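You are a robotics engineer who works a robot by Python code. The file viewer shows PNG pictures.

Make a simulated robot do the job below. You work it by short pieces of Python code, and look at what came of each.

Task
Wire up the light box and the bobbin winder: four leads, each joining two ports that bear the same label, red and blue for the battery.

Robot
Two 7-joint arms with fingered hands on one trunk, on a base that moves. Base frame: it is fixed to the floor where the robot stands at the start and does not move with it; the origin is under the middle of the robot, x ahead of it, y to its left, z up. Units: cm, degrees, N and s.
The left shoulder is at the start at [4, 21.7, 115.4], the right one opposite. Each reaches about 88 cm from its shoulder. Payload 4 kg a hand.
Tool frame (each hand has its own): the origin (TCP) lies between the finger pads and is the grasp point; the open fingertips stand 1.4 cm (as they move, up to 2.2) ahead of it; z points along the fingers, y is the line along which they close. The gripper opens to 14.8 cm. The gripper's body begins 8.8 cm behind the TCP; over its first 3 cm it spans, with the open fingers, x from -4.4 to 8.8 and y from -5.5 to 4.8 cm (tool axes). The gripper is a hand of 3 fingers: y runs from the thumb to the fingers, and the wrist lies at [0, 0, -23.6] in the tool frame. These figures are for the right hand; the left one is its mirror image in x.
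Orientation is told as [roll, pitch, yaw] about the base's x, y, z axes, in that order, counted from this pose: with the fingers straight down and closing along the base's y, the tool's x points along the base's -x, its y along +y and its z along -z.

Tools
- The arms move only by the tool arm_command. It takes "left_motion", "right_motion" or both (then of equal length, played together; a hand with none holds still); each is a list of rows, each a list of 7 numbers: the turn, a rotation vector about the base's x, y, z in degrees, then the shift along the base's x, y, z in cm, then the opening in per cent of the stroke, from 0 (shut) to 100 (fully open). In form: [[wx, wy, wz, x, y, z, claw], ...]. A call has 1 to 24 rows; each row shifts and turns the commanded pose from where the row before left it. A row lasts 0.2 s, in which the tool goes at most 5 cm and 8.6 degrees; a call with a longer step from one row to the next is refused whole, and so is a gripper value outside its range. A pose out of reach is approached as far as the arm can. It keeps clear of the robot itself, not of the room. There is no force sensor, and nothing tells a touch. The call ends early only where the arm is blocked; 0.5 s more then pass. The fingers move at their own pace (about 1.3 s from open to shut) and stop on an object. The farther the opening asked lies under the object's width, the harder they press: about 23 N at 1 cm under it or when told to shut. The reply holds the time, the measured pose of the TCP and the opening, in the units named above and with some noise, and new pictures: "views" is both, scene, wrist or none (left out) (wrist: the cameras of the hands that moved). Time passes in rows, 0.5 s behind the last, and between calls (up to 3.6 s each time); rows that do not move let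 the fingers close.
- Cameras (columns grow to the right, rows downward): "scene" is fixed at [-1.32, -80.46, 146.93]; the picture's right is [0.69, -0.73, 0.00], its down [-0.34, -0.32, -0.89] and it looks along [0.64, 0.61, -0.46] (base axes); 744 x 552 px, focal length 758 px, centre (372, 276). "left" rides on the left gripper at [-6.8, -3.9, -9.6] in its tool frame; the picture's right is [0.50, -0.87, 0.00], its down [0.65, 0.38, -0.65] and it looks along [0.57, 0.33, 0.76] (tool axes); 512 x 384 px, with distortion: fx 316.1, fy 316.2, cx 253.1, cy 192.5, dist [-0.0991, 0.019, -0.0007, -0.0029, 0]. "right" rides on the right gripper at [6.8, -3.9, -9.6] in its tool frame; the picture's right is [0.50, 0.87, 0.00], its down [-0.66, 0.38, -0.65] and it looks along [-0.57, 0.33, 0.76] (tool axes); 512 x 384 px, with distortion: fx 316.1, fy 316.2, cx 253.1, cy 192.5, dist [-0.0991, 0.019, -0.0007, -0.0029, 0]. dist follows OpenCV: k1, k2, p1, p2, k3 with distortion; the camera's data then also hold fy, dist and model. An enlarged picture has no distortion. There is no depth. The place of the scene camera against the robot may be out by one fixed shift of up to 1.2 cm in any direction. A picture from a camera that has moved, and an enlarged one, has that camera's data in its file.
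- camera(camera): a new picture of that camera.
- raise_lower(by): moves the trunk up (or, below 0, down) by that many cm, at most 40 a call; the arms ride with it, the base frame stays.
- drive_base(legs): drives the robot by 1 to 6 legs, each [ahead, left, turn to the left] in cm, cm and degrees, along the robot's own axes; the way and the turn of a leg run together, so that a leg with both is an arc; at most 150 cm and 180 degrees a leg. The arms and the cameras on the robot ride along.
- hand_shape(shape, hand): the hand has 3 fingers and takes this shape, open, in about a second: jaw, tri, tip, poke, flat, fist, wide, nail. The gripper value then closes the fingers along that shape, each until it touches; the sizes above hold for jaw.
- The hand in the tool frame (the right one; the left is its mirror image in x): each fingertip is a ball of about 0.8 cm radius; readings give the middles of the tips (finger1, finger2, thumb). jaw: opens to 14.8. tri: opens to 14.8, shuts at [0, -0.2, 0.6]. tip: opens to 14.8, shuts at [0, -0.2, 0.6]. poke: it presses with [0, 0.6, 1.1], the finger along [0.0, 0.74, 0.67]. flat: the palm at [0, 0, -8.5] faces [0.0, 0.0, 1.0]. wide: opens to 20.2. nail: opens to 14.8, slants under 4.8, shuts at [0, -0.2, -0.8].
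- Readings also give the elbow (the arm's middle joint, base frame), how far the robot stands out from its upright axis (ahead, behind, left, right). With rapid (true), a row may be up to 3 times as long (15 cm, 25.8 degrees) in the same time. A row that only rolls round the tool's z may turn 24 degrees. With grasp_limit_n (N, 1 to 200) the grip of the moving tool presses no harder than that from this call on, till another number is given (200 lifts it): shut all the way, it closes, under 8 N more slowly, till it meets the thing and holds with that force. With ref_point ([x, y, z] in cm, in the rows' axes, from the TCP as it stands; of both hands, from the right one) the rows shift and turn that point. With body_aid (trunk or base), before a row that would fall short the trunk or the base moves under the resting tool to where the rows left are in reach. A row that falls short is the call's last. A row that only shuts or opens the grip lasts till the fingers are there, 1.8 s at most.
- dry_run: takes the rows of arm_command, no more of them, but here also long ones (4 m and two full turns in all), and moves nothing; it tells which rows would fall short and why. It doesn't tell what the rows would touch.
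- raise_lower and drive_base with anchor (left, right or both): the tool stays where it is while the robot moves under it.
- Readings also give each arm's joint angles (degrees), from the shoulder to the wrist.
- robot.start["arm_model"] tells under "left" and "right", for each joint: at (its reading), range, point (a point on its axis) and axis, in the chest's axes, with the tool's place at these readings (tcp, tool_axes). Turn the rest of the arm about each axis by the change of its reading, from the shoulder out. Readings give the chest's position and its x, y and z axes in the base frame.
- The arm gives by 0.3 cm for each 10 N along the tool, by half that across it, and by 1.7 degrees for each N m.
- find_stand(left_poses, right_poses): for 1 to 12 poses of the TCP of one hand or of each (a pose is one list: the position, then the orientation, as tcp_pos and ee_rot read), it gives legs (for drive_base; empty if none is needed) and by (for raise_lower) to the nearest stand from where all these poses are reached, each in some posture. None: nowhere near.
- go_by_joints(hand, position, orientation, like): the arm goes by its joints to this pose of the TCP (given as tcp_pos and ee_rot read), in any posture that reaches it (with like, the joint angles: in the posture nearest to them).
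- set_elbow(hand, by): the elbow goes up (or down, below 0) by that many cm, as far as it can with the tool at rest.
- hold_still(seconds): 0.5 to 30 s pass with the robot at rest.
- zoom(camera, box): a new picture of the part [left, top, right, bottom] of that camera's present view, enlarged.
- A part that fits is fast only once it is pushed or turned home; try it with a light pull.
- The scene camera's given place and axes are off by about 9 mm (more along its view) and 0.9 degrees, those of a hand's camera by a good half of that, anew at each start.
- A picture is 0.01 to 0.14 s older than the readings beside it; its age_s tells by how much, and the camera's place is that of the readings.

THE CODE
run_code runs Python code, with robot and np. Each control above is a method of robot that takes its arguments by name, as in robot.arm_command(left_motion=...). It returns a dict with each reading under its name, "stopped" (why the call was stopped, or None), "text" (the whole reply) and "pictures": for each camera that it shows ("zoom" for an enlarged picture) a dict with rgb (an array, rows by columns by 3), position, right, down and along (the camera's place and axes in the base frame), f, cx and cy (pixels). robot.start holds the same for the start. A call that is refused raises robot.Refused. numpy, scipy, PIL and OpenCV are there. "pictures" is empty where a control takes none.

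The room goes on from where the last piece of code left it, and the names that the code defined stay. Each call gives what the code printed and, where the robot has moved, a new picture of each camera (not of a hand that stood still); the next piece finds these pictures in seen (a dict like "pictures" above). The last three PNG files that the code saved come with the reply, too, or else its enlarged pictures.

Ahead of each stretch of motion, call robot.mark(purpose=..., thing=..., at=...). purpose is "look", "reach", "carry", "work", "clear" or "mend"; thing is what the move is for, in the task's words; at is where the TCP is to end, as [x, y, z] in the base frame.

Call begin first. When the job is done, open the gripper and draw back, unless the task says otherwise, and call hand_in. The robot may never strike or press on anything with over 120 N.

Request:
begin()

```text
The code runs in /workdir/runs/start0.
time_s: 0.0
left_tcp_pos: [55.38, 15.86, 118.07]
left_ee_rot: [0.1, 0.0, 0.1]
left_grip_width: 14.81
left_shape: jaw
left_fingertips: [[-7.11, 4.07, 0.66], [7.1, 4.08, 0.6], [-0.04, -8.15, 0.65]]
left_joint angles: [125.7, 21.1, -107.5, 65.3, -102.9, 125.6, -92.2]
left_elbow: [32.99, 32.15, 135.37]
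right_tcp_pos: [38.04, -24.32, 117.36]
right_ee_rot: [0.1, 0.0, 0.1]
right_grip_width: 14.81
right_shape: jaw
right_fingertips: [[7.08, 4.06, 0.64], [-7.08, 4.11, 0.57], [-0.01, -8.15, 0.67]]
right_joint angles: [-16.0, 146.4, 33.3, 110.2, -65.1, 92.2, 102.0]
right_elbow: [14.66, -40.61, 144.81]
trunk travel left (down, up): [-32.5, 18.1]
robot x, y, heading: [-0.1, 0.12, 0.1]
stands out: [64.8, 27.6, 39.9, 48.4]
chest position: [0.37, -0.16, 115.41]
chest axes: [[1.0, 0.0, -0.0041], [0.0, 1.0, 0.0005], [0.0041, -0.0005, 1.0]]
at 0 s; pictures: scene, right, left
```

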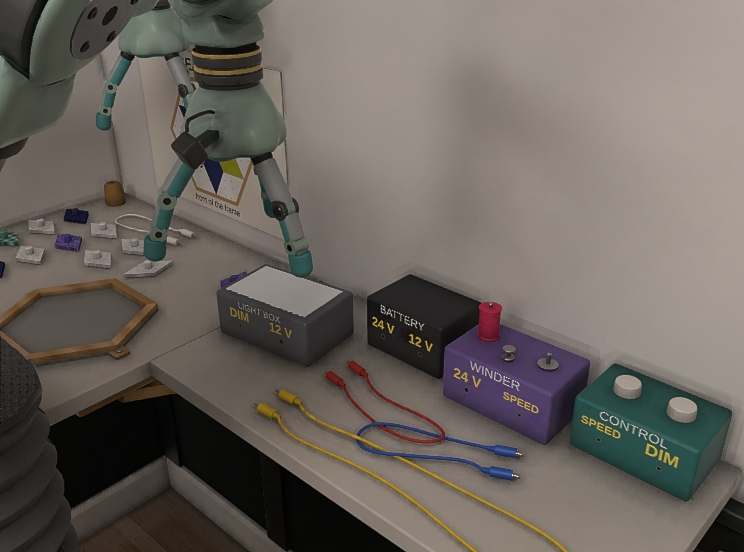

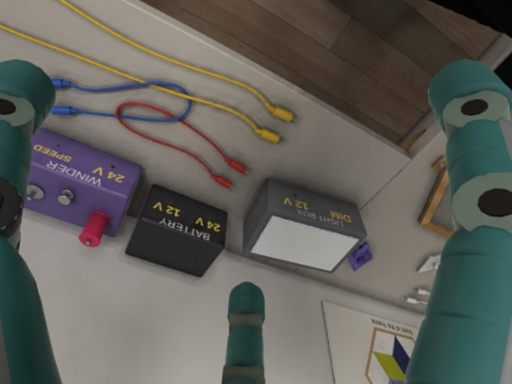

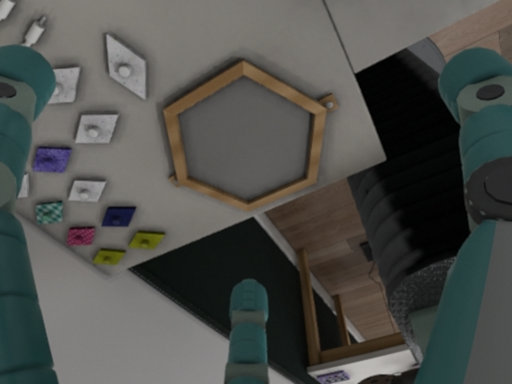

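```python
import json
print({k:(v if k not in('pictures','text') else None) for k,v in robot.start.items()})
for k,p in robot.start['pictures'].items():
    print(k,{a:b for a,b in p.items() if a!='rgb'})
from PIL import Image
def Z(cam,box,name=None):
    r=robot.zoom(camera=cam,box=box)
    p=r['pictures']['zoom']
    if name: Image.fromarray(p['rgb']).save(name+'.png')
    print({a:b for a,b in p.items() if a!='rgb'},p['rgb'].shape)
    return p
z1=Z('scene',[200,250,400,400],'z1')
z2=Z('scene',[350,260,600,450],'z2')
z3=Z('scene',[544,350,744,520],'z3')
```

```text
{'stopped': None, 'text': None, 'time_s': 0.0, 'left_tcp_pos': [55.38, 15.86, 118.07], 'left_ee_rot': [0.1, 0.0, 0.1], 'left_grip_width': 14.81, 'left_shape': 'jaw', 'left_fingertips': [[-7.11, 4.07, 0.66], [7.1, 4.08, 0.6], [-0.04, -8.15, 0.65]], 'left_joint angles': [125.7, 21.1, -107.5, 65.3, -102.9, 125.6, -92.2], 'left_elbow': [32.99, 32.15, 135.37], 'right_tcp_pos': [38.04, -24.32, 117.36], 'right_ee_rot': [0.1, 0.0, 0.1], 'right_grip_width': 14.81, 'right_shape': 'jaw', 'right_fingertips': [[7.08, 4.06, 0.64], [-7.08, 4.11, 0.57], [-0.01, -8.15, 0.67]], 'right_joint angles': [-16.0, 146.4, 33.3, 110.2, -65.1, 92.2, 102.0], 'right_elbow': [14.66, -40.61, 144.81], 'trunk travel left (down, up)': [-32.5, 18.1], 'robot x, y, heading': [-0.1, 0.12, 0.1], 'stands out': [64.8, 27.6, 39.9, 48.4], 'chest position': [0.37, -0.16, 115.41], 'chest axes': [[1.0, 0.0, -0.0041], [0.0, 1.0, 0.0005], [0.0041, -0.0005, 1.0]], 'pictures': None, 'arm_model': {'left': {'at': [125.74, 21.12, -107.47, 65.27, -102.88, 125.63, -92.23], 'range': [[-66.0, 170.0], [-23.0, 147.0], [-147.0, 147.0], [2.0, 144.0], [-164.0, 164.0], [-164.0, 164.0], [-172.0, 172.0]], 'point': [[3.53, 14.69, 0.09], [3.53, 21.71, 0.09], [11.8, 25.66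, 6.09], [32.47, 32.2, 19.97], [40.43, 28.46, 23.23], [54.2, 16.04, 26.86], [54.24, 16.04, 21.36]], 'axis': [[0.0, -1.0, 0.0005], [-0.5875, 0.0004, 0.8092], [-0.7549, -0.3605, -0.5479], [0.4729, 0.2796, -0.8356], [-0.7286, 0.6574, -0.1923], [-0.0375, 0.8655, 0.4995], [-0.0074, 0.0005, 1.0]], 'slides': [False, False, False, False, False, False, False], 'tcp': [54.37, 16.03, 3.3], 'tool_axes': [[-1.0, -0.0001, -0.0074], [-0.0001, 1.0, -0.0005], [0.0074, -0.0005, -1.0]]}, 'right': {'at': [-16.02, 146.44, 33.31, 110.15, -65.15, 92.18, 101.99], 'range': [[-66.0, 170.0], [-23.0, 147.0], [-147.0, 147.0], [2.0, 144.0], [-164.0, 164.0], [-164.0, 164.0], [-172.0, 172.0]], 'point': [[3.53, -14.59, 0.1], [3.53, -21.6, 0.11], [6.01, -27.66, 8.9], [14.48, -40.4, 29.6], [22.74, -35.98, 30.01], [36.99, -24.27, 25.93], [37.03, -24.27, 20.43]], 'axis': [[0.0, -1.0, 0.0005], [-0.9623, 0.0001, 0.2721], [0.2268, -0.5524, 0.8021], [-0.4027, 0.6967, 0.5937], [0.7544, 0.6199, -0.2158], [-0.1765, 0.8473, -0.501], [0.0073, 0.0006, -1.0]], 'slides': [False, False, False, False, False, False, False], 'tcp': [37.16, -24.26, 2.37], 'tool_axes': [[-1.0, -0.0003, -0.0073], [-0.0003, 1.0, 0.0006], [0.0073, 0.0006, -1.0]]}}}
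scene {'position': array([ -1.32, -80.46, 146.93]), 'right': array([ 0.686 , -0.7276,  0.    ]), 'down': array([-0.3381, -0.3188, -0.8855]), 'along': array([ 0.6443,  0.6074, -0.4647]), 'f': 758.3, 'cx': 372.0, 'cy': 276.0, 'age_s': 0.028}
right {'position': array([ 31.31, -28.23, 126.95]), 'right': array([-0.5011,  0.8654,  0.0021]), 'down': array([0.6553, 0.3779, 0.6541]), 'along': array([ 0.5653,  0.3291, -0.7563]), 'f': 316.1, 'cx': 253.1, 'cy': 192.5, 'fy': 316.2, 'dist': array([-0.0991,  0.019 , -0.0007, -0.0029,  0.    ]), 'model': 'radial', 'age_s': 0.026}
left {'position': array([ 62.19,  12.14, 127.82]), 'right': array([-0.4997, -0.8662, -0.0023]), 'down': array([-0.6562,  0.3769,  0.6537]), 'along': array([-0.5654,  0.3281, -0.7568]), 'f': 316.1, 'cx': 253.1, 'cy': 192.5, 'fy': 316.2, 'dist': array([-0.0991,  0.019 , -0.0007, -0.0029,  0.    ]), 'model': 'radial', 'age_s': 0.038}
{'position': array([ -1.32, -80.46, 146.93]), 'right': array([ 0.686 , -0.7276,  0.    ]), 'down': array([-0.3381, -0.3188, -0.8855]), 'along': array([ 0.6443,  0.6074, -0.4647]), 'f': 2790.6, 'cx': 637.0, 'cy': 95.7, 'age_s': 0.028} (552, 744, 3)
{'position': array([ -1.32, -80.46, 146.93]), 'right': array([ 0.686 , -0.7276,  0.    ]), 'down': array([-0.3381, -0.3188, -0.8855]), 'along': array([ 0.6443,  0.6074, -0.4647]), 'f': 2203.1, 'cx': 72.8, 'cy': 46.5, 'age_s': 0.028} (552, 744, 3)
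{'position': array([ -1.32, -80.46, 146.93]), 'right': array([ 0.686 , -0.7276,  0.    ]), 'down': array([-0.3381, -0.3188, -0.8855]), 'along': array([ 0.6443,  0.6074, -0.4647]), 'f': 2462.3, 'cx': -463.9, 'cy': -240.3, 'age_s': 0.028} (552, 744, 3)
at 0 s; pictures: z1.png, z2.png, z3.png
```

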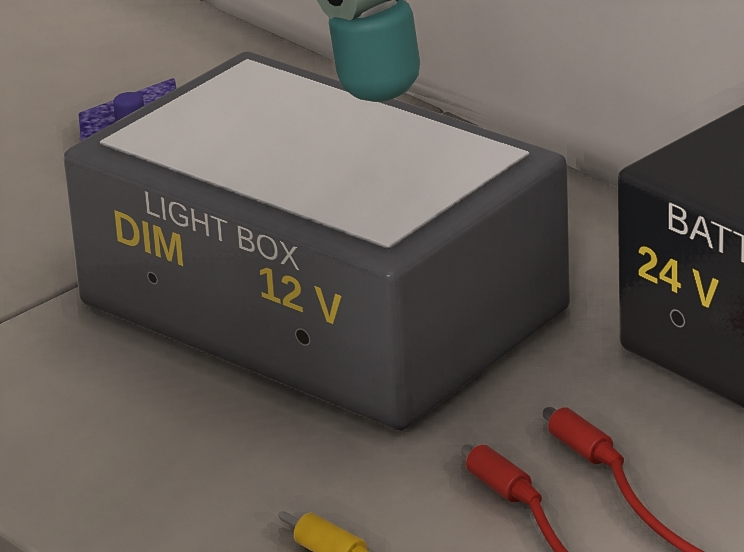

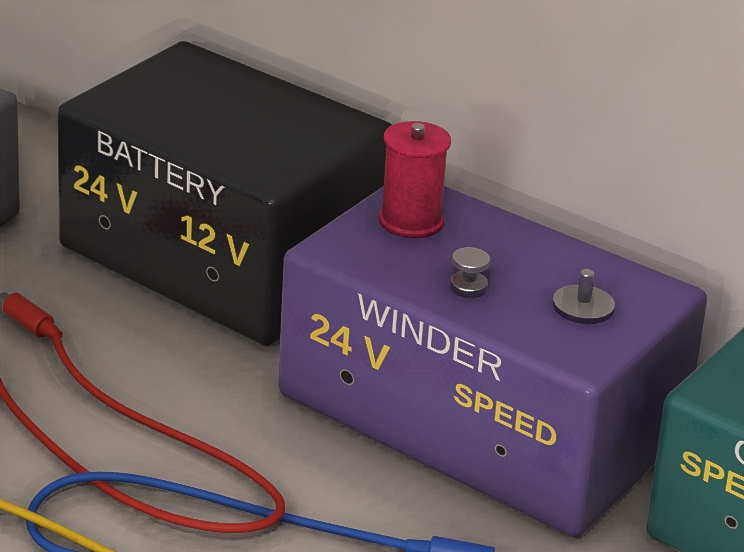

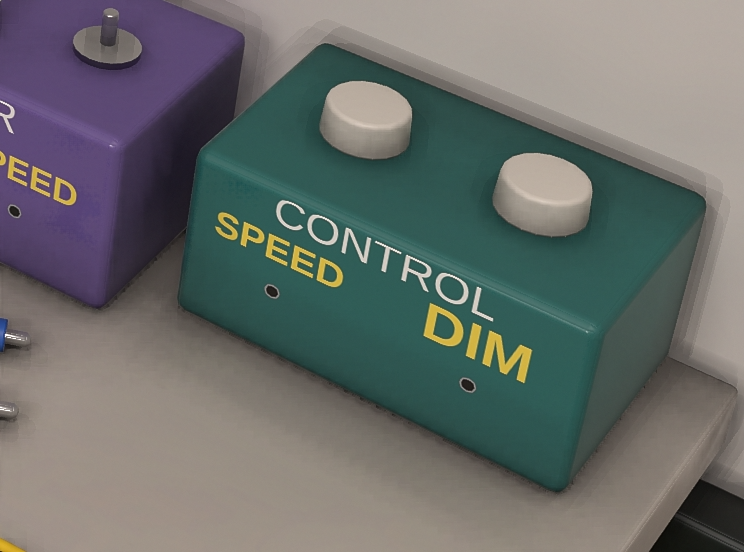

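```python
z4=Z('scene',[240,345,400,455],'z4')
z5=Z('scene',[420,410,610,552],'z5')
z6=Z('right',[0,0,320,240],'z6')
```

```text
{'position': array([ -1.32, -80.46, 146.93]), 'right': array([ 0.686 , -0.7276,  0.    ]), 'down': array([-0.3381, -0.3188, -0.8855]), 'along': array([ 0.6443,  0.6074, -0.4647]), 'f': 3526.1, 'cx': 613.8, 'cy': -300.6, 'age_s': 0.028} (552, 744, 3)
{'position': array([ -1.32, -80.46, 146.93]), 'right': array([ 0.686 , -0.7276,  0.    ]), 'down': array([-0.3381, -0.3188, -0.8855]), 'along': array([ 0.6443,  0.6074, -0.4647]), 'f': 2947.8, 'cx': -183.9, 'cy': -520.9, 'age_s': 0.028} (552, 744, 3)
{'position': array([ 31.31, -28.23, 126.95]), 'right': array([-0.5011,  0.8654,  0.0021]), 'down': array([0.6553, 0.3779, 0.6541]), 'along': array([ 0.5653,  0.3291, -0.7563]), 'f': 465.4, 'cx': 407.1, 'cy': 309.4, 'age_s': 0.026} (384, 512, 3)
at 0 s; pictures: z4.png, z5.png, z6.png
```

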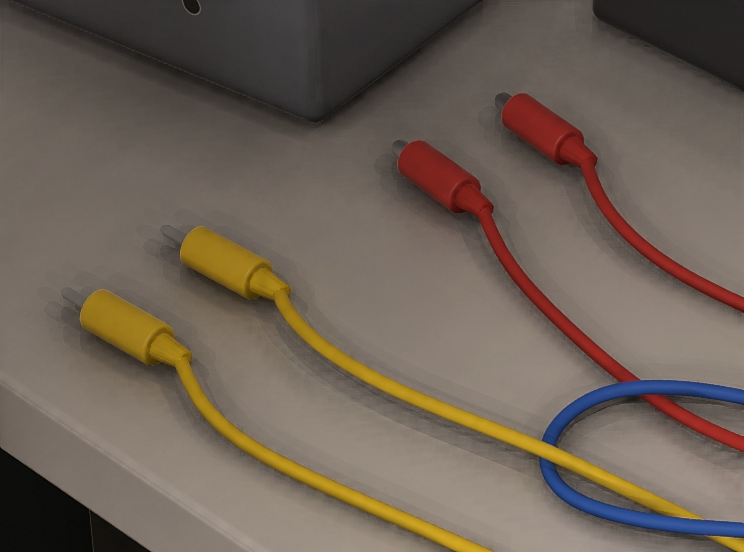

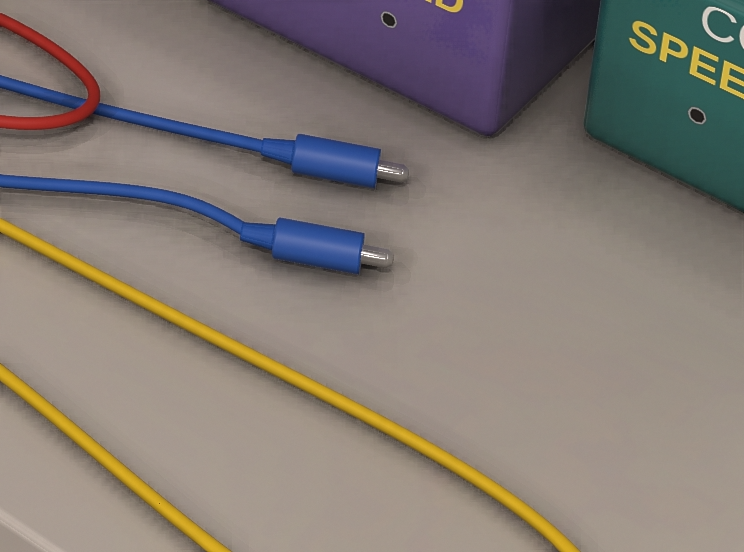

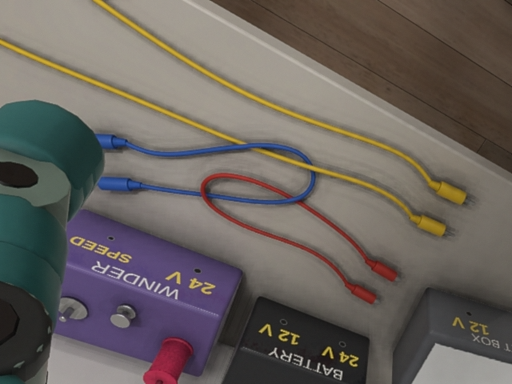

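```python
import cv2
from scipy.spatial.transform import Rotation as Rot
from scipy.optimize import least_squares
np.set_printoptions(precision=2,suppress=True,linewidth=150)
def Kof(p): return np.array([[p['f'],0,p['cx']],[0,p.get('fy',p['f']),p['cy']],[0,0,1.]])
def Rof(p):
    R=np.array([p['right'],p['down'],p['along']],float)
    U,S,Vt=np.linalg.svd(R); return U@Vt
def ray(p,u,v):
    if 'dist' in p and p['dist'] is not None:
        x=cv2.undistortPoints(np.array([[[u,v]]],float),Kof(p),np.array(p['dist'],float))[0,0]
    else: x=np.array([(u-p['cx'])/p['f'],(v-p['cy'])/p['f']])
    d=Rof(p).T@np.array([x[0],x[1],1.]); return np.array(p['position'],float),d/np.linalg.norm(d)
def proj(p,X):
    X=np.atleast_2d(np.array(X,float)); c=(X-np.array(p['position']))@Rof(p).T
    d=np.array(p['dist'],float) if 'dist' in p else np.zeros(5)
    uv,_=cv2.projectPoints(c,np.zeros(3),np.zeros(3),Kof(p),d); return uv[:,0].squeeze()
def tri(*obs):
    A=np.zeros((3,3));b=np.zeros(3);rs=[]
    for p,u,v in obs:
        o,d=ray(p,u,v);M=np.eye(3)-np.outer(d,d);A+=M;b+=M@o;rs.append((o,M))
    X=np.linalg.solve(A,b); return X,[round(float(np.linalg.norm(M@(X-o))),2) for o,M in rs]
def onz(p,u,v,z):
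    o,d=ray(p,u,v); return o+d*(z-o[2])/d[2]
S0=robot.start['pictures']['scene'];R0=robot.start['pictures']['right'];L0=robot.start['pictures']['left']
z7=Z('right',[230,150,400,277],'z7')
z8=Z('right',[90,130,260,257],'z8')
z9=Z('right',[0,50,170,177],'z9')
```

```text
{'position': array([ 31.31, -28.23, 126.95]), 'right': array([-0.5 ,  0.87,  0.  ]), 'down': array([0.66, 0.38, 0.65]), 'along': array([ 0.57,  0.33, -0.76]), 'f': 923.8, 'cx': 67.6, 'cy': 128.1, 'age_s': 0.026} (384, 512, 3)
{'position': array([ 31.31, -28.23, 126.95]), 'right': array([-0.5 ,  0.87,  0.  ]), 'down': array([0.66, 0.38, 0.65]), 'along': array([ 0.57,  0.33, -0.76]), 'f': 928.6, 'cx': 491.5, 'cy': 188.5, 'age_s': 0.026} (384, 512, 3)
{'position': array([ 31.31, -28.23, 126.95]), 'right': array([-0.5 ,  0.87,  0.  ]), 'down': array([0.66, 0.38, 0.65]), 'along': array([ 0.57,  0.33, -0.76]), 'f': 858.2, 'cx': 738.5, 'cy': 421.3, 'age_s': 0.026} (384, 512, 3)
at 0 s; pictures: z7.png, z8.png, z9.png
```

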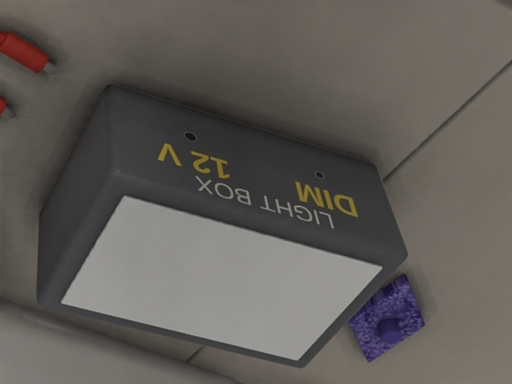

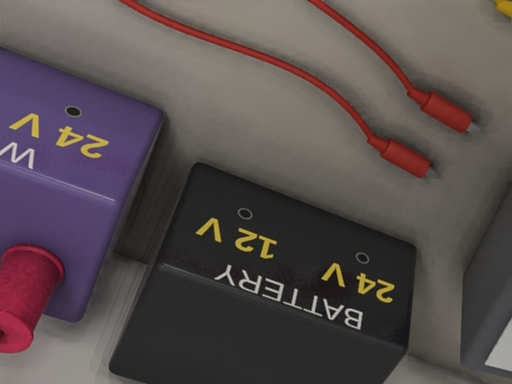

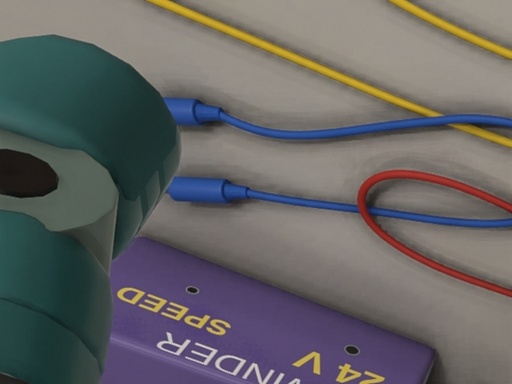

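```python
pts={
'LB_DIM':((z1,152.5,278),(z7,319.5,175)),
'LB_12':((z1,302.5,337),(z7,190,137)),
'B_24':((z2,105,222),(z8,362.5,258)),
'B_12':((z2,212.5,274),(z8,245,214)),
'W_24':((z2,347,377),(z8,73,112)),
'W_SP':((z2,501,451),(z9,192.5,290)),
'LBcornerbot':((z1,402,430),(z7,108,85)),
'LBtopwhite_fr':((z1,389,247),(z7,125,196)),
'LBtopwhite_fl':((z1,100,143),(z7,383,267)),
'LBtopwhite_br':((z1,529,153),(z7,61,303)),
'LBtopwhite_bl':((z1,248,59),(z7,297,360)),
'redA':((z4,543,128),(z8,407,158)),
'redB':((z4,440,176),(z8,448,112)),
'yelA':((z4,226,262),(z6,430,225)),
'yelB':((z4,126,327),(z6,451,193)),
'blueA_rear':((z5,295,154),(z9,226,191)),
'blueB_rear':((z5,276,239),(z9,197,112)),
}
P={}
for k,o in pts.items():
    P[k],e=tri(*o);print(k,P[k],e)
```

```text
LB_DIM [60.11  7.43 82.62] [0.49, 0.49]
LB_12 [60.75 -2.42 83.61] [0.22, 0.22]
B_24 [ 71.69 -14.14  84.89] [0.19, 0.19]
B_12 [ 71.07 -22.06  85.58] [0.25, 0.25]
W_24 [ 67.93 -32.78  86.29] [0.24, 0.24]
W_SP [ 67.79 -41.25  86.67] [0.25, 0.25]
LBcornerbot [61.21 -8.02 81.35] [0.17, 0.17]
LBtopwhite_fr [62.88 -6.01 88.62] [0.04, 0.04]
LBtopwhite_fl [62.55 14.06 85.95] [0.54, 0.54]
LBtopwhite_br [72.71 -4.49 88.77] [0.29, 0.29]
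LBtopwhite_bl [74.43 17.24 84.84] [0.03, 0.03]
redA [ 65.21 -14.57  82.27] [0.05, 0.05]
redB [ 60.97 -14.07  82.28] [0.16, 0.16]
yelA [ 52.88 -13.03  82.79] [0.28, 0.28]
yelB [ 48.67 -13.24  82.83] [0.41, 0.41]
blueA_rear [ 62.58 -41.37  84.3 ] [0.17, 0.17]
blueB_rear [ 58.79 -43.29  84.4 ] [0.14, 0.14]
at 0 s; pictures: none, as the robot has not moved
```

```python
def adj(p,d):
    q=dict(p); R=Rof(p)@Rot.from_rotvec(np.radians(d[3:])).as_matrix().T
    q['position']=np.array(p['position'])+d[:3]; q['right'],q['down'],q['along']=R; return q
names=list(pts)
def res(x):
    ds,dr=x[:6],x[6:12];X=x[12:].reshape(-1,3);r=[*(ds[:3]/0.7),*(ds[3:]/0.6),*(dr[:3]/0.35),*(dr[3:]/0.35)]
    D=dict(zip(names,X))
    for k in names:
        (p1,u1,v1),(p2,u2,v2)=pts[k]
        r+=list((proj(adj(p1,ds),D[k])-[u1,v1])/2.0); r+=list((proj(adj(p2,dr),D[k])-[u2,v2])/1.5)
    for g,s in ((['LB_DIM','LB_12','B_24','B_12','W_24','W_SP'],0.2),([k for k in names if 'white' in k],0.02),(['redA','redB','yelA','yelB','blueA_rear','blueB_rear'],0.1)):
        z=np.array([D[k][2] for k in g]); r+=list((z-z.mean())/s)
    return np.array(r)
x0=np.r_[np.zeros(12),np.array([P[k] for k in names]).ravel()]
s=least_squares(res,x0);print(s.cost,s.x[:12])
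for k,X in zip(names,s.x[12:].reshape(-1,3)):print(k,X)
Sa=adj(S0,s.x[:6]);Ra=adj(R0,s.x[6:12])
zt=s.x[12:].reshape(-1,3)[names.index('redA')][2]-0.65
print('table',zt)
for n,uv in dict(corner=(152,364),edge=(405,552),edge2=(0,425),rcorner=(740,471),redge=(700,552),wall=(365,300),y1=(475,552),y2=(565,552)).items(): print(n,onz(Sa,*uv,zt))
for n,uv in dict(c=(386,159),d=(130,268)).items(): print(n,onz(L0,*uv,zt))
for n,uv in dict(floorcorner=(170,487),fl2=(250,552),fl3=(90,540)).items(): print(n,onz(Sa,*uv,0))
```

```text
4.093056290729701 [-0.04  0.29  0.64  0.66 -0.1   0.4   0.01 -0.07 -0.16 -0.03 -0.03 -0.09]
LB_DIM [55.45  2.09 89.13]
LB_12 [56.72 -5.89 89.14]
B_24 [ 67.74 -15.75  89.17]
B_12 [ 67.83 -22.78  89.16]
W_24 [ 65.55 -32.64  89.15]
W_SP [ 65.8  -40.66  89.1 ]
LBcornerbot [ 57.72 -10.39  86.34]
LBtopwhite_fr [58.52 -9.23 93.79]
LBtopwhite_fl [56.11  5.82 93.79]
LBtopwhite_br [67.49 -7.77 93.79]
LBtopwhite_bl [65.15  7.3  93.79]
redA [ 61.79 -16.14  86.73]
redB [ 57.88 -15.67  86.73]
yelA [ 50.65 -14.37  86.78]
yelB [ 46.77 -14.58  86.74]
blueA_rear [ 60.86 -40.76  86.76]
blueB_rear [ 57.32 -42.59  86.74]
table 86.08014711157583
corner [42.91  7.04 86.08]
edge [ 41.9  -42.94  86.08]
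edge2 [21.76  9.04 86.08]
rcorner [ 78.11 -63.51  86.08]
redge [ 62.85 -65.14  86.08]
wall [77.8  -2.24 86.08]
y1 [ 46.88 -48.22  86.08]
y2 [ 53.28 -55.    86.08]
c [26.45  7.85 86.08]
d [25.32 65.51 86.08]
floorcorner [75.07 71.85  0.  ]
fl2 [75.9  37.33  0.  ]
fl3 [50.32 70.16  0.  ]
at 0 s; pictures: none, as the robot has not moved
```

```python
z10=Z('scene',[90,170,220,280],'z10')
z11=Z('left',[0,0,160,120],'z11')
z12=Z('right',[350,220,490,325],'z12')
```

```text
{'position': array([ -1.32, -80.46, 146.93]), 'right': array([ 0.69, -0.73,  0.  ]), 'down': array([-0.34, -0.32, -0.89]), 'along': array([ 0.64,  0.61, -0.46]), 'f': 3805.3, 'cx': 1460.9, 'cy': 531.9, 'age_s': 0.028} (552, 744, 3)
{'position': array([ 62.19,  12.14, 127.82]), 'right': array([-0.5 , -0.87, -0.  ]), 'down': array([-0.66,  0.38,  0.65]), 'along': array([-0.57,  0.33, -0.76]), 'f': 886.7, 'cx': 774.3, 'cy': 589.6, 'age_s': 0.038} (384, 512, 3)
{'position': array([ 31.31, -28.23, 126.95]), 'right': array([-0.5 ,  0.87,  0.  ]), 'down': array([0.66, 0.38, 0.65]), 'along': array([ 0.57,  0.33, -0.76]), 'f': 1015.2, 'cx': -315.5, 'cy': -83.5, 'age_s': 0.026} (384, 512, 3)
at 0 s; pictures: z10.png, z11.png, z12.png
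```

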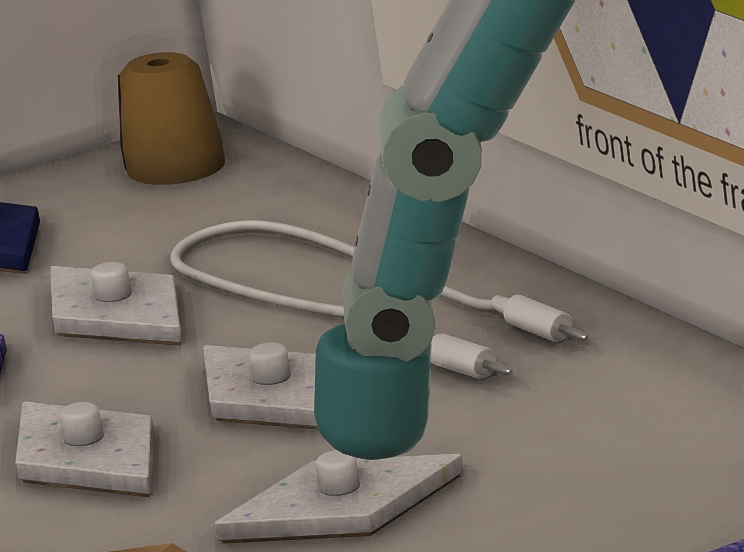

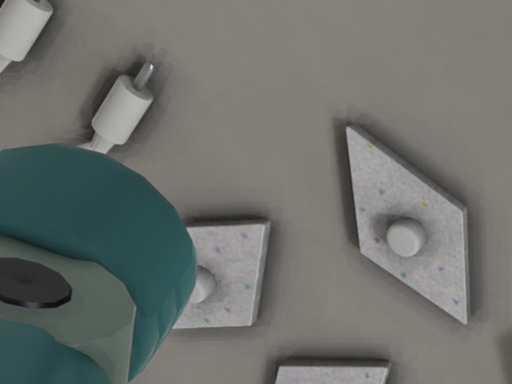

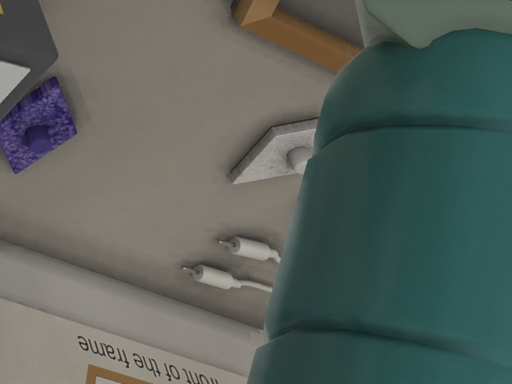

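```python
pts2={
'whA_tip':((z10,512,372),(z11,152,63),(z12,219,240)),
'whB_tip':((z10,586,338),(z12,182,268)),
'tile_tip':((z10,461,455),(z11,347,127),(z12,228,176)),
'tile_knob':((z10,336,459),(z11,404,237)),
'tile_tip2':((z10,217,523),(z11,468,322)),
}
allp={**pts,**pts2};names=list(allp)
def camid(p):
    x=p['position'][0]; return 0 if x<0 else (1 if x<50 else 2)
def res(x):
    d=x[:18].reshape(3,6);X=x[18:].reshape(-1,3);r=[*(d[0,:3]/0.7),*(d[0,3:]/0.6),*(d[1]/0.35),*(d[2]/0.35)]
    D=dict(zip(names,X))
    for k in names:
        for p,u,v in allp[k]: r+=list((proj(adj(p,d[camid(p)]),D[k])-[u,v])/2.0)
    for g,s in ((['LB_DIM','LB_12','B_24','B_12','W_24','W_SP'],0.2),([k for k in names if 'white' in k],0.02),(['redA','redB','yelA','yelB','blueA_rear','blueB_rear','whA_tip','whB_tip'],0.1)):
        z=np.array([D[k][2] for k in g]); r+=list((z-z.mean())/s)
    return np.array(r)
x0=np.r_[np.zeros(18),np.array([tri(*allp[k])[0] for k in names]).ravel()]
s=least_squares(res,x0);print(s.cost,s.x[:18])
P=dict(zip(names,s.x[18:].reshape(-1,3)))
for k in names:print(k,P[k])
Sa=adj(S0,s.x[:6]);dS=s.x[:6]
zt=P['redA'][2]-0.65
print('table',zt)
for n,uv in dict(corner=(152,364),edge=(405,552),edge2=(0,425),rcorner=(740,471),redge=(700,552),wall=(365,300),y1=(475,552),y2=(565,552),whloop=(115,222),wall2=(220,232)).items(): print(n,onz(Sa,*uv,zt))
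for n,uv in dict(CSP=(272,291),CDIM=(468,385)).items(): print(n,onz(adj(z3,dS),*uv,P['W_SP'][2]))
```

```text
9.520843877257393 [-0.09  0.38  0.71  0.57 -0.01  0.43 -0.04 -0.06 -0.2   0.01  0.12 -0.04  0.07 -0.04  0.02 -0.01 -0.1   0.03]
LB_DIM [55.36  2.25 88.89]
LB_12 [56.61 -5.75 88.92]
B_24 [ 67.65 -15.65  88.96]
B_12 [ 67.73 -22.69  88.96]
W_24 [ 65.45 -32.57  88.97]
W_SP [ 65.7  -40.6   88.93]
LBcornerbot [ 57.63 -10.26  86.1 ]
LBtopwhite_fr [58.49 -9.06 93.52]
LBtopwhite_fl [56.06  6.03 93.52]
LBtopwhite_br [67.46 -7.59 93.52]
LBtopwhite_bl [65.11  7.52 93.52]
redA [ 61.66 -16.08  86.56]
redB [ 57.75 -15.6   86.56]
yelA [ 50.52 -14.28  86.6 ]
yelB [ 46.63 -14.51  86.58]
blueA_rear [ 60.74 -40.7   86.6 ]
blueB_rear [ 57.2  -42.53  86.59]
whA_tip [68.62 37.81 86.62]
whB_tip [72.51 38.52 86.58]
tile_tip [63.   32.6  86.75]
tile_knob [58.52 33.3  88.05]
tile_tip2 [53.99 34.08 86.93]
table 85.91404024176887
corner [42.73  7.08 85.91]
edge [ 41.81 -42.86  85.91]
edge2 [21.59  9.11 85.91]
rcorner [ 78.06 -63.46  85.91]
redge [ 62.8  -65.09  85.91]
wall [77.59 -2.24 85.91]
y1 [ 46.8  -48.15  85.91]
y2 [ 53.21 -54.94  85.91]
whloop [66.05 58.81 85.91]
wall2 [77.83 38.61 85.91]
CSP [ 68.24 -50.07  88.93]
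CDIM [ 68.35 -57.51  88.93]
at 0 s; pictures: none, as the robot has not moved
```

```python
AM=robot.start['arm_model']
R00=np.diag([-1.,1,-1])
def e2R(e): return Rot.from_euler('xyz',e,degrees=True).as_matrix()@R00
def R2e(R): return Rot.from_matrix(R@R00.T).as_euler('xyz',degrees=True)
def fk(hand,q,chest=np.array([0.37,-0.16,115.41]),CA=None,allp=False):
    m=AM[hand];R=np.eye(3);t=np.zeros(3);ps=[]
    for i in range(7):
        a=np.array(m['axis'][i]);a=a/np.linalg.norm(a);p=np.array(m['point'][i])
        ps.append(R@p+t)
        Ri=Rot.from_rotvec(a*np.radians(q[i]-m['at'][i])).as_matrix()
        t=t+R@(p-Ri@p);R=R@Ri
    if CA is None: CA=np.array(robot.start['chest axes'])
    C=np.array(CA).T
    pos=chest+C@(R@np.array(m['tcp'])+t);RR=C@R@np.array(m['tool_axes']).T
    if allp: return pos,RR,[chest+C@p for p in ps]
    return pos,RR
def graspR(hand,psi,th,top='f1'):
    c,s=np.cos(np.radians(th)),np.sin(np.radians(th));h=np.array([np.cos(np.radians(psi)),np.sin(np.radians(psi)),0]);Zv=np.array([0,0,1.])
    z=s*h-c*Zv;u=c*h+s*Zv
    ut=UT(hand,top);zt_=np.array([0,0,1.])
    return np.c_[u,np.cross(z,u),z]@np.c_[ut,np.cross(zt_,ut),zt_].T
def UT(hand,top):
    sg=1 if hand=='right' else -1
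    return {'f1':np.array([sg*np.sqrt(3)/2,.5,0]),'th':np.array([0,-1.,0]),'f2':np.array([-sg*np.sqrt(3)/2,.5,0])}[top]
def ik(hand,pos,R,q0,chest=np.array([0.37,-0.16,115.41]),w=0.002):
    rg=np.array(AM[hand]['range'])
    def f(q):
        p,Rr=fk(hand,q,chest); return np.r_[p-pos,np.degrees(Rot.from_matrix(Rr@R.T).as_rotvec())*0.5,w*(q-q0)]
    s=least_squares(f,np.clip(q0,rg[:,0]+1,rg[:,1]-1),bounds=(rg[:,0]+.5,rg[:,1]-.5)); return s.x,np.linalg.norm(s.fun[:6])
for h in('left','right'):
    p,R=fk(h,robot.start[h+'_joint angles']);print(p,R2e(R))
def rowsto(p0,R0_,p1,R1,claw,n=None):
    rv=np.degrees(Rot.from_matrix(R1@R0_.T).as_rotvec());d=np.array(p1)-p0
    return [[*map(float,rv),*map(float,d),claw]]
pr=np.array(robot.start['right_tcp_pos']);Rr=e2R(robot.start['right_ee_rot'])
for top in('f1','th'):
    print(top)
    seq=[((57.7,-18,95),80),((57.7,-16,87.5),80),((54,-6,90),9),((61.7,-16,87.5),80),((65,-22.7,90),0),((50.5,-14,87.5),90),((53,2,90),9),((66,-57.5,90),0),((58,-44,87.5),-60)]
    rows=[];p,R=pr,Rr;q=np.array(robot.start['right_joint angles'])
    for pos,psi in seq:
        R1=graspR('right',psi,50,top);rows+=rowsto(p,R,pos,R1,30)
        rv=Rot.from_matrix(R1@R.T).as_rotvec()
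        for t in np.linspace(0,1,8)[1:]:
            q,e=ik('right',p+t*(np.array(pos)-p),Rot.from_rotvec(rv*t).as_matrix()@R,q)
        print(pos,psi,q.round(0),round(e,2),fk('right',q,allp=True)[2][3]);p,R=np.array(pos),R1
    try: print(robot.dry_run(right_motion=rows[:6])['text'])
    except Exception as ex: print(ex)
```

```text
[ 54.76  15.87 118.44] [ 0.06 -0.17 -0.  ]
[ 37.49 -24.42 117.6 ] [ 0.11 -0.12 -0.  ]
f1
(57.7, -18, 95) 80 [-65. 143.  31.  82.  -4.  51. 122.] 0.0 [ 32.31 -42.59 125.59]
(57.7, -16, 87.5) 80 [-65. 146.  22.  91.  18.  38. 107.] 3.8 [ 33.34 -41.   125.83]
(54, -6, 90) 9 [-65. 146.  33. 134. 163.  64.  -5.] 10.28 [ 33.49 -40.54 126.21]
(61.7, -16, 87.5) 80 [-65. 146.  24.  87.  14.  39. 112.] 6.18 [ 33.37 -40.91 125.89]
(65, -22.7, 90) 0 [-65. 146.  23. 111. 163.  48.  11.] 5.89 [ 33.35 -40.96 125.85]
(50.5, -14, 87.5) 90 [-65. 146.  21.  97.  14.  41. 101.] 1.98 [ 33.33 -41.01 125.82]
(53, 2, 90) 9 [-65. 146.  37. 135. 163.  61.  -4.] 15.88 [ 33.53 -40.41 126.34]
(66, -57.5, 90) 0 [-65. 124.  22.  71. 163.  -5.  20.] 1.72 [ 24.38 -51.5  121.75]
(58, -44, 87.5) -60 [-65. 132.  16. 124. 163.  96.  11.] 13.71 [ 28.01 -48.24 123.29]
right hand would fall short: row 2, 3, 4, 5, 6 (row 2: joint 1, 2 at its end (1 is at the shoulder); short by 4.9 cm and 0.0 degrees; another posture of the arm reaches the last pose; with body_aid the robot looks for a place from which the rows are in reach)
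right fingertips at the last pose, as now bent (base frame): [[50.5, -8.3, 93.5], [57.5, -16.2, 84.0], [43.3, -16.2, 84.1]]
th
(57.7, -18, 95) 80 [ -65.  143.   31.   82.   -4.   51. -118.] 0.0 [ 32.31 -42.6  125.59]
(57.7, -16, 87.5) 80 [ -65.  146.   22.   91.   18.   38. -133.] 3.79 [ 33.34 -41.   125.83]
(54, -6, 90) 9 [ -62.  146.   26.  108.  124.   11. -171.] 17.7 [ 32.74 -40.8  127.7 ]
(61.7, -16, 87.5) 80 [ -65.  146.   24.   87.   14.   39. -128.] 6.17 [ 33.37 -40.91 125.89]
(65, -22.7, 90) 0 [ -63.  146.   18.   92.  130.   11. -171.] 10.76 [ 32.85 -41.13 126.91]
(50.5, -14, 87.5) 90 [ -65.  146.   21.   97.   14.   41. -139.] 1.98 [ 33.33 -41.01 125.82]
(53, 2, 90) 9 [ -65.  146.   34.  108.  125.    7. -171.] 21.73 [ 33.5  -40.5  126.25]
(66, -57.5, 90) 0 [ -65.  135.   -0.   67.   71.   21. -122.] 0.44 [ 28.75 -47.49 123.5 ]
(58, -44, 87.5) -60 [-65. 146.  24. 102.  78. -77. -17.] 2.21 [ 33.38 -40.89 125.91]
right hand would fall short: row 2, 3, 4, 5, 6 (row 2: joint 1, 2 at its end (1 is at the shoulder); short by 4.9 cm and 0.0 degrees; another posture of the arm reaches the last pose; with body_aid the robot looks for a place from which the rows are in reach)
right fingertips at the last pose, as now bent (base frame): [[57.5, -16.2, 84.0], [43.3, -16.2, 84.1], [50.5, -8.3, 93.5]]
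at 0 s; pictures: scene
```

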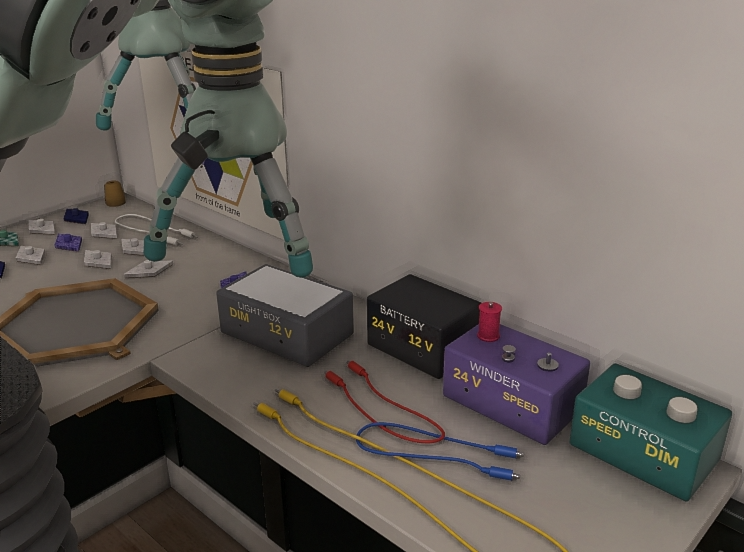

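```python
def fkfast_factory(hand):
    m=AM[hand];A=np.array(m['axis']);A/=np.linalg.norm(A,axis=1)[:,None];Pp=np.array(m['point']);at=np.array(m['at']);tcp=np.array(m['tcp']);TA=np.array(m['tool_axes']).T
    Ks=[np.array([[0,-a[2],a[1]],[a[2],0,-a[0]],[-a[1],a[0],0]]) for a in A];K2=[k@k for k in Ks]
    def f(q):
        R=np.eye(3);t=np.zeros(3);ps=[];ax=[]
        for i in range(7):
            ps.append(R@Pp[i]+t);ax.append(R@A[i]);an=np.radians(q[i]-at[i])
            Ri=np.eye(3)+np.sin(an)*Ks[i]+(1-np.cos(an))*K2[i]
            t=t+R@(Pp[i]-Ri@Pp[i]);R=R@Ri
        return R@tcp+t,R@TA,np.array(ps),np.array(ax)
    return f
FK={h:fkfast_factory(h) for h in('left','right')}
def ik2(hand,pos,R,q0,chest,yaw=0,it=60,null=0.05):
    rg=np.array(AM[hand]['range']);q=np.array(q0,float);mid=rg.mean(1);hw=(rg[:,1]-rg[:,0])/2
    C=Rot.from_euler('z',yaw,degrees=True).as_matrix();pos=C.T@(np.array(pos)-chest);R=C.T@R
    for k in range(it):
        p,Rr,ps,ax=FK[hand](q)
        e=np.r_[pos-p,30*cv2.Rodrigues(R@Rr.T)[0].ravel()]
        J=np.r_[np.cross(ax,p-ps).T,30*ax.T]
        Jp=J.T@np.linalg.inv(J@J.T+1.0*np.eye(6))
        dq=Jp@e
        if k<it-10: dq+=(np.eye(7)-Jp@J)@(-null*((q-mid)/hw)**3)
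        n=np.abs(dq).max()
        if n>0.3:dq*=0.3/n
        q=np.clip(q+np.degrees(dq),rg[:,0]+1,rg[:,1]-1)
    return q,np.linalg.norm(e),C@ps[3]+chest
def sols(hand,pos,R,chest,n=25,yaw=0):
    rg=np.array(AM[hand]['range']);out=[]
    rs=np.random.RandomState(0)
    for i in range(n):
        q,e,el=ik2(hand,pos,R,rs.uniform(rg[:,0],rg[:,1]),chest,yaw,it=120,null=0.15)
        if e<0.2 and not any(np.abs(q-o[0]).max()<25 for o in out): out.append((q,np.minimum(q-rg[:,0],rg[:,1]-q).min(),el))
    return sorted(out,key=lambda o:-o[1])
ch=np.array([0.37,-0.16,115.41])
for top in('f1','th'):
  for pos,psi in [((57.7,-16,87.5),80),((54,-6,90),9),((66,-57.5,90),0),((58,-44,87.5),-60)]:
    print(top,pos,psi)
    for q,m,el in sols('right',pos,graspR('right',psi,50,top),ch)[:4]: print('   ',q.round(0),round(m),el.round(0))
```

```text
f1 (57.7, -16, 87.5) 80
    [ 50.  38. -40.  79. 122. -89.  29.] 42 [ 28. -42.  98.]
    [  84.   46. -105.   79.  -52.   52.  150.] 22 [ 31. -46. 112.]
    [ 96. -14. 128.  79.  65. 119.  53.] 9 [ 40. -15. 118.]
    [  95.  -14.  127.   79.  -32. -120.  -45.] 9 [ 40. -15. 117.]
f1 (54, -6, 90) 9
    [  42.   20.  -53.  124.  148.  122. -110.] 16 [ 29. -32.  91.]
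    [  22.   -7.  -21.  124.   33. -122.  111.] 16 [ 20. -16.  83.]
    [  99.   21. -123.  124.   53.  -88. -158.] 14 [ 39. -33. 119.]
f1 (66, -57.5, 90) 0
    [ 42.  35.  17.  65.  63. -85.  56.] 58 [ 26. -44.  96.]
    [  71.   66.  -80.   65. -101.   35. -131.] 41 [ 21. -54. 110.]
    [ 64.  13.  68.  65.  22. -99.  23.] 36 [ 36. -33. 101.]
    [ 88.  12. 109.  65. 114.  81. 121.] 35 [ 39. -32. 113.]
f1 (58, -44, 87.5) -60
    [  33.    4.    8.   98.  105.  114. -122.] 27 [ 26. -25.  87.]
    [  78.   49.  -96.   98.   74. -118. -146.] 26 [ 30. -47. 110.]
    [ 38. -12.  27.  98. -22. -94. 109.] 11 [ 28. -16.  89.]
    [ 101.   41. -134.   98. -160.   97.  -18.] 4 [ 33. -44. 119.]
th (57.7, -16, 87.5) 80
    [ 66.  46. -73.  79. -81.  67. -81.] 65 [ 29. -46. 105.]
    [ 58.  43. -59.  79. 129. -75. 141.] 31 [ 29. -45. 102.]
    [  97.  -13.  130.   79.  -36. -118.   73.] 10 [ 40. -16. 118.]
    [ 87. -19. 111.  79.  66. 139. 165.] 4 [ 39. -13. 113.]
th (54, -6, 90) 9
    [ 26.   1. -29. 124. 133. 124. -23.] 20 [ 23. -21.  84.]
    [  64.   28.  -81.  124.   56. -111.  -66.] 20 [ 34. -36. 102.]
th (66, -57.5, 90) 0
    [  65.   65.  -70.   65. -105.   38.  -13.] 59 [ 21. -54. 109.]
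    [ 84.  11. 102.  65. -12. -86. 114.] 34 [ 39. -32. 111.]
    [  77.   11.   90.   65.  125.   92. -111.] 34 [ 38. -31. 107.]
th (58, -44, 87.5) -60
    [  70.   49.  -84.   98.   72. -124.  -29.] 40 [ 29. -47. 107.]
    [  33.   13.   -3.   98.   14. -124.  -91.] 36 [ 26. -30.  87.]
    [ 34.  -1.  14.  98. 103. 108.  -4.] 22 [ 27. -22.  87.]
    [ 104.  -20.  140.   98. -148.    8. -142.] 3 [ 38. -11. 122.]
at 0 s; pictures: none, as the robot has not moved
```

```python
robot.mark(purpose='reach',thing='red lead plug',at=[57.7,-16.5,87.5])
LOG=[]
def keep(r):
    global last
    last=r;LOG.append(r);return r
r=keep(robot.arm_command(right_motion=[[0,0,0,0,0,0,22]],views='both'))
print(r['text'])
za=Z('scene',[140,90,340,290],'za')
```

```text
time_s: 3.5
left_tcp_pos: [55.19, 15.93, 118.14]
left_ee_rot: [0.2, 0.1, 0.1]
left_grip_width: 14.81
left_shape: jaw
left_fingertips: [[-7.11, 4.07, 0.66], [7.1, 4.08, 0.6], [-0.04, -8.15, 0.65]]
left_joint angles: [125.8, 21.2, -107.5, 65.4, -102.9, 125.7, -92.2]
left_elbow: [32.84, 32.02, 135.38]
right_tcp_pos: [37.99, -24.3, 117.48]
right_ee_rot: [0.1, 0.1, 0.1]
right_grip_width: 3.22
right_shape: jaw
right_fingertips: [[2.04, 1.17, 0.6], [-2.1, 1.2, 0.57], [-0.01, -2.43, 0.57]]
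right_joint angles: [-15.8, 146.4, 33.3, 110.2, -65.0, 92.4, 101.9]
right_elbow: [14.84, -40.42, 144.79]
right joints allow a turn about the tool's z of: [70.0, -280.0]
trunk travel left (down, up): [-32.5, 18.1]
robot x, y, heading: [-0.1, 0.12, 0.1]
stands out: [64.7, 27.6, 39.9, 48.4]
chest position: [0.37, -0.16, 115.41]
chest axes: [[1.0, 0.0, -0.004], [0.0, 1.0, 0.0004], [0.004, -0.0004, 1.0]]
{'position': array([ -1.32, -80.46, 146.93]), 'right': array([ 0.69, -0.73,  0.  ]), 'down': array([-0.34, -0.32, -0.89]), 'along': array([ 0.64,  0.61, -0.46]), 'f': 2092.9, 'cx': 736.3, 'cy': 513.4, 'age_s': 0.049} (552, 744, 3)
at 4 s; pictures: scene, right, za.png
```

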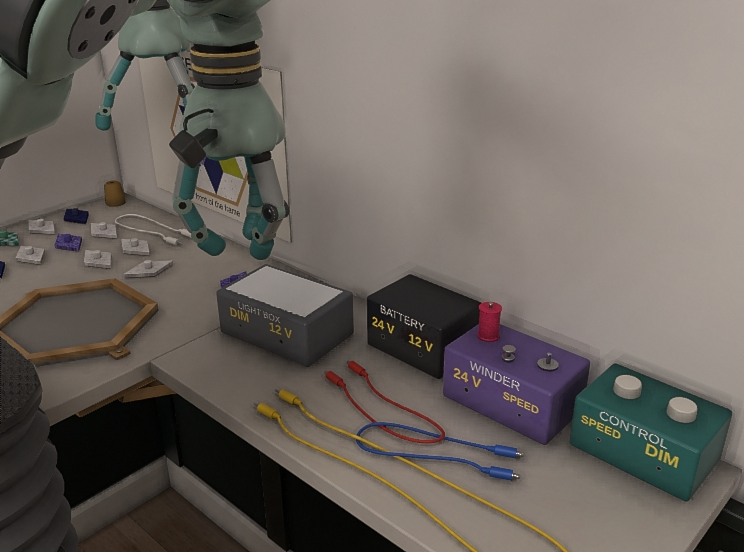

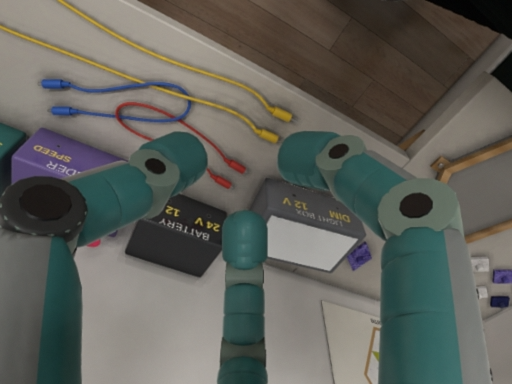

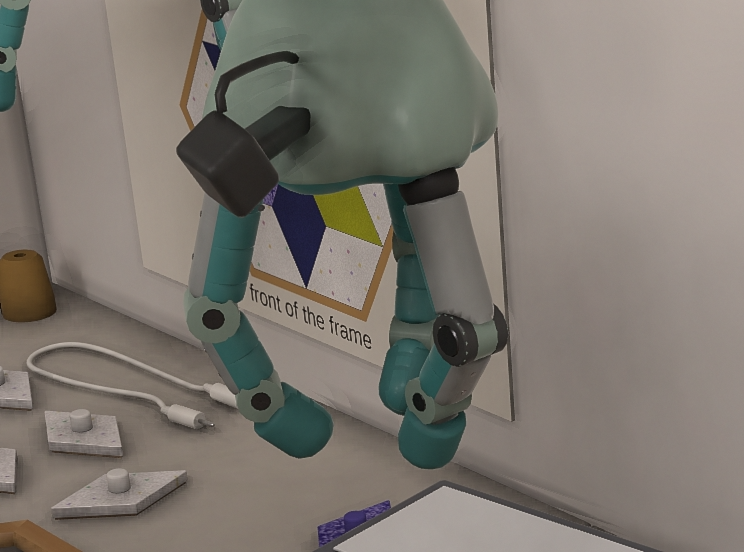

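```python
def pose(r,h): return np.array(r[h+'_tcp_pos']),e2R(r[h+'_ee_rot'])
p,R=pose(last,'right');Rc=last['pictures']['right']
zaa=adj(za,dS)
u1=UT('right','f1');w1=np.array([.5,-np.sqrt(3)/2,0])
def inplane(pic,u,v,n,off):
    o,d=ray(pic,u,v);o=R.T@(o-p);d=R.T@d;t=(off-o@n)/(d@n);return o+t*d
for n,a,b in(('PIP',(213,319),(415,205)),('DIP',(260,401),(339,151))):
    for off in(0.8,1.0,1.2):
        X=inplane(zaa,*a,w1,off);Y=inplane(Rc,*b,w1,off);print(n,off,X@u1,X[2],Y@u1,Y[2])
X=inplane(zaa,303,428,w1,0);print('tip',X@u1,X[2])
ft=np.array(last['right_fingertips'])
im=za['rgb'].copy()
for t in ft:
    uv=proj(zaa,p+R@t);cv2.circle(im,tuple(np.int32(uv)),int(0.8*29),(255,0,0),1)
Image.fromarray(im).save('a.png')
im=cv2.resize(Rc['rgb'],None,fx=2,fy=2,interpolation=cv2.INTER_CUBIC)
for t in ft:
    X=p+R@t;uv=proj(Rc,X);cv2.circle(im,tuple(np.int32(uv*2)),int(2*0.8*316/np.linalg.norm(X-Rc['position'])),(255,0,0),1)
Image.fromarray(im).save('b.png')
print(R.T@(Rc['position']-p),Rof(Rc)@R)
```

```text
PIP 0.8 4.985327586283796 -4.0883130199136275 4.812229111012621 -4.417506649860495
PIP 1.0 4.989607991576776 -4.166031611499065 4.785529244024324 -4.587627241592379
PIP 1.2 4.993888396869756 -4.243750203084506 4.758829377036027 -4.757747833324263
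DIP 0.8 3.783278934408071 -0.9428794564592557 3.6196304673312323 -1.2960878492462768
DIP 1.0 3.7911381798469983 -1.029962896876519 3.6323461238985475 -1.5693716945290417
DIP 1.2 3.7989974252859318 -1.117046337293779 3.6450617804658623 -1.8426555398118074
tip 2.402814238413722 0.615267191075187
[ 6.89 -3.93 -9.56] [[ 0.5   0.87 -0.  ]
 [-0.66  0.38 -0.65]
 [-0.57  0.33  0.76]]
at 4 s; pictures: a.png, b.png
```

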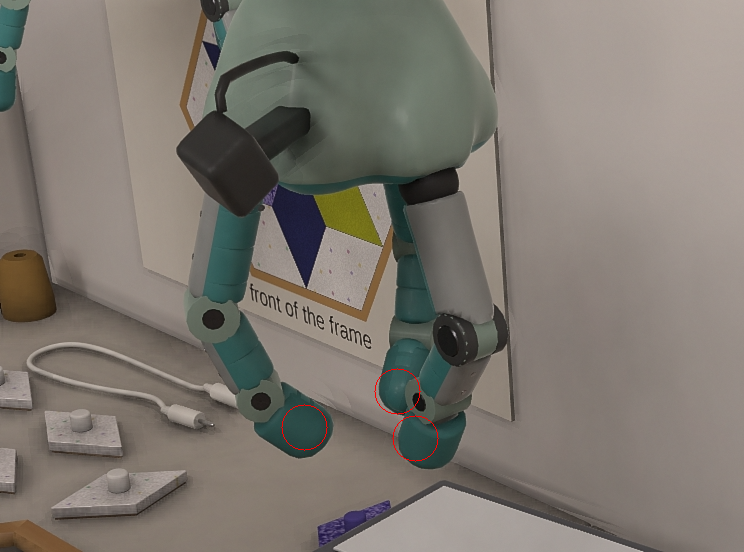

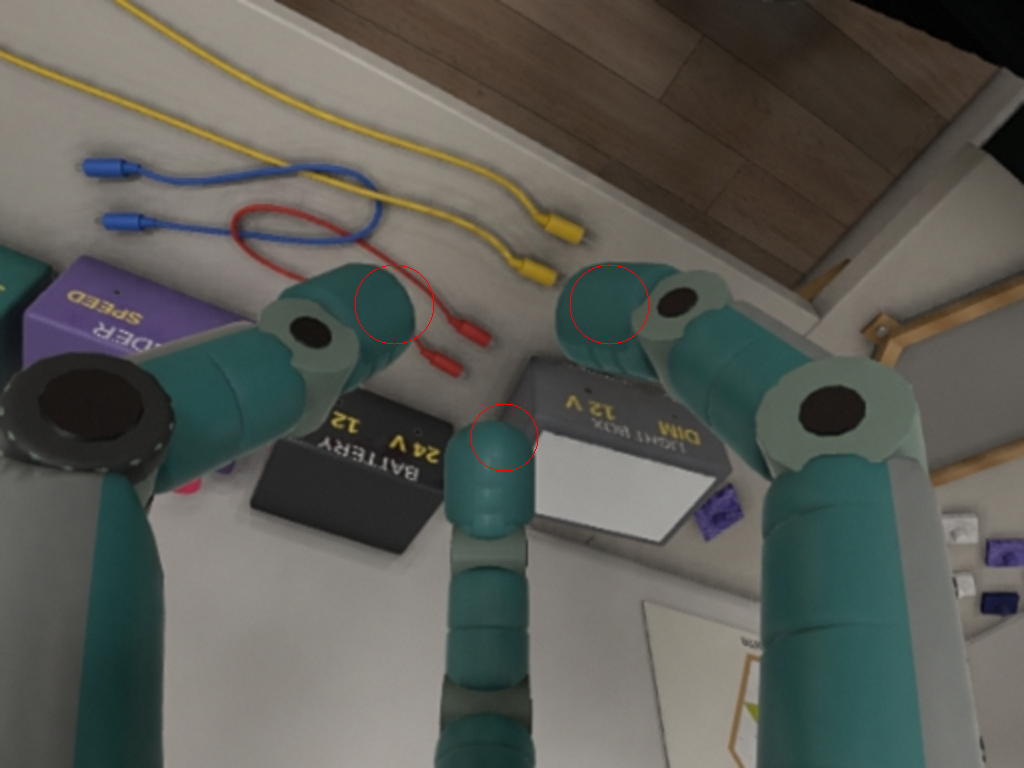

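```python
def follow(hand,top,seq,q0,chest,th=48,n=8):
    rg=np.array(AM[hand]['range']);q=q0.copy();mm=999;ee=0;zel=999;qs=[q0.copy()]
    for (a,pa),(b,pb) in zip(seq[:-1],seq[1:]):
        for t in np.linspace(0,1,n+1)[1:]:
            q,e,el=ik2(hand,np.array(a)+t*(np.array(b)-a),graspR(hand,pa+t*(pb-pa),th,top),q,chest,it=16,null=0.2)
            mm=min(mm,np.minimum(q-rg[:,0],rg[:,1]-q).min());ee=max(ee,e);zel=min(zel,el[2])
        qs.append(q.copy())
    return mm,ee,zel,qs
seq=[((57.7,-16,87.5),80),((54,-6,90),9),((61.7,-16,87.5),80),((65,-22.7,90),0),((50.5,-14,87.5),90),((53,2,90),9)]
for top in('th','f1'):
  for chx,chy,chz in[(0,0,115),(0,0,125),(-6,0,115),(-6,8,115),(0,10,120),(-8,0,122),(0,-10,120)]:
    chest=np.array([chx,chy,chz]);best=None
    for q,m,el in sols('right',seq[0][0],graspR('right',seq[0][1],48,top),chest,n=12):
        o=follow('right',top,seq,q,chest)
        if o[1]<0.5 and (best is None or o[0]>best[0]):best=o
    print(top,chest,None if best is None else (round(best[0]),round(best[2]),best[3][0].round(0),best[3][-1].round(0)))
```

```text
th [  0   0 115] None
th [  0   0 125] None
th [ -6   0 115] None
th [ -6   8 115] None
th [  0  10 120] None
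th [ -8   0 122] None
th [  0 -10 120] None
f1 [  0   0 115] (19, 86, array([ 52.,  38., -42.,  79., 122., -90.,  31.]), array([  33.,   -4.,  -41.,  117.,   40., -131.,  139.]))
f1 [  0   0 125] (18, 91, array([ 42.,  31., -35.,  68., 114., -89.,  18.]), array([  19.,   -5.,  -37.,  109.,   16., -101.,  117.]))
f1 [ -6   0 115] (23, 89, array([  57.,   26.,  -34.,   57.,  119., -101.,   25.]), array([  41.,   -0.,  -43.,  105.,   40., -118.,  136.]))
f1 [ -6   8 115] None
f1 [  0  10 120] (20, 88, array([  46.,   39.,  -30.,   63.,  126., -102.,   17.]), array([  25.,   11.,  -34.,  123.,   40., -115.,  127.]))
f1 [ -8   0 122] None
f1 [  0 -10 120] (6, 89, array([  90.,   30., -124.,   79.,  -28.,   32.,  148.]), array([  27.,  -17.,  -44.,   99.,   14., -110.,  127.]))
at 4 s; pictures: none, as the robot has not moved
```

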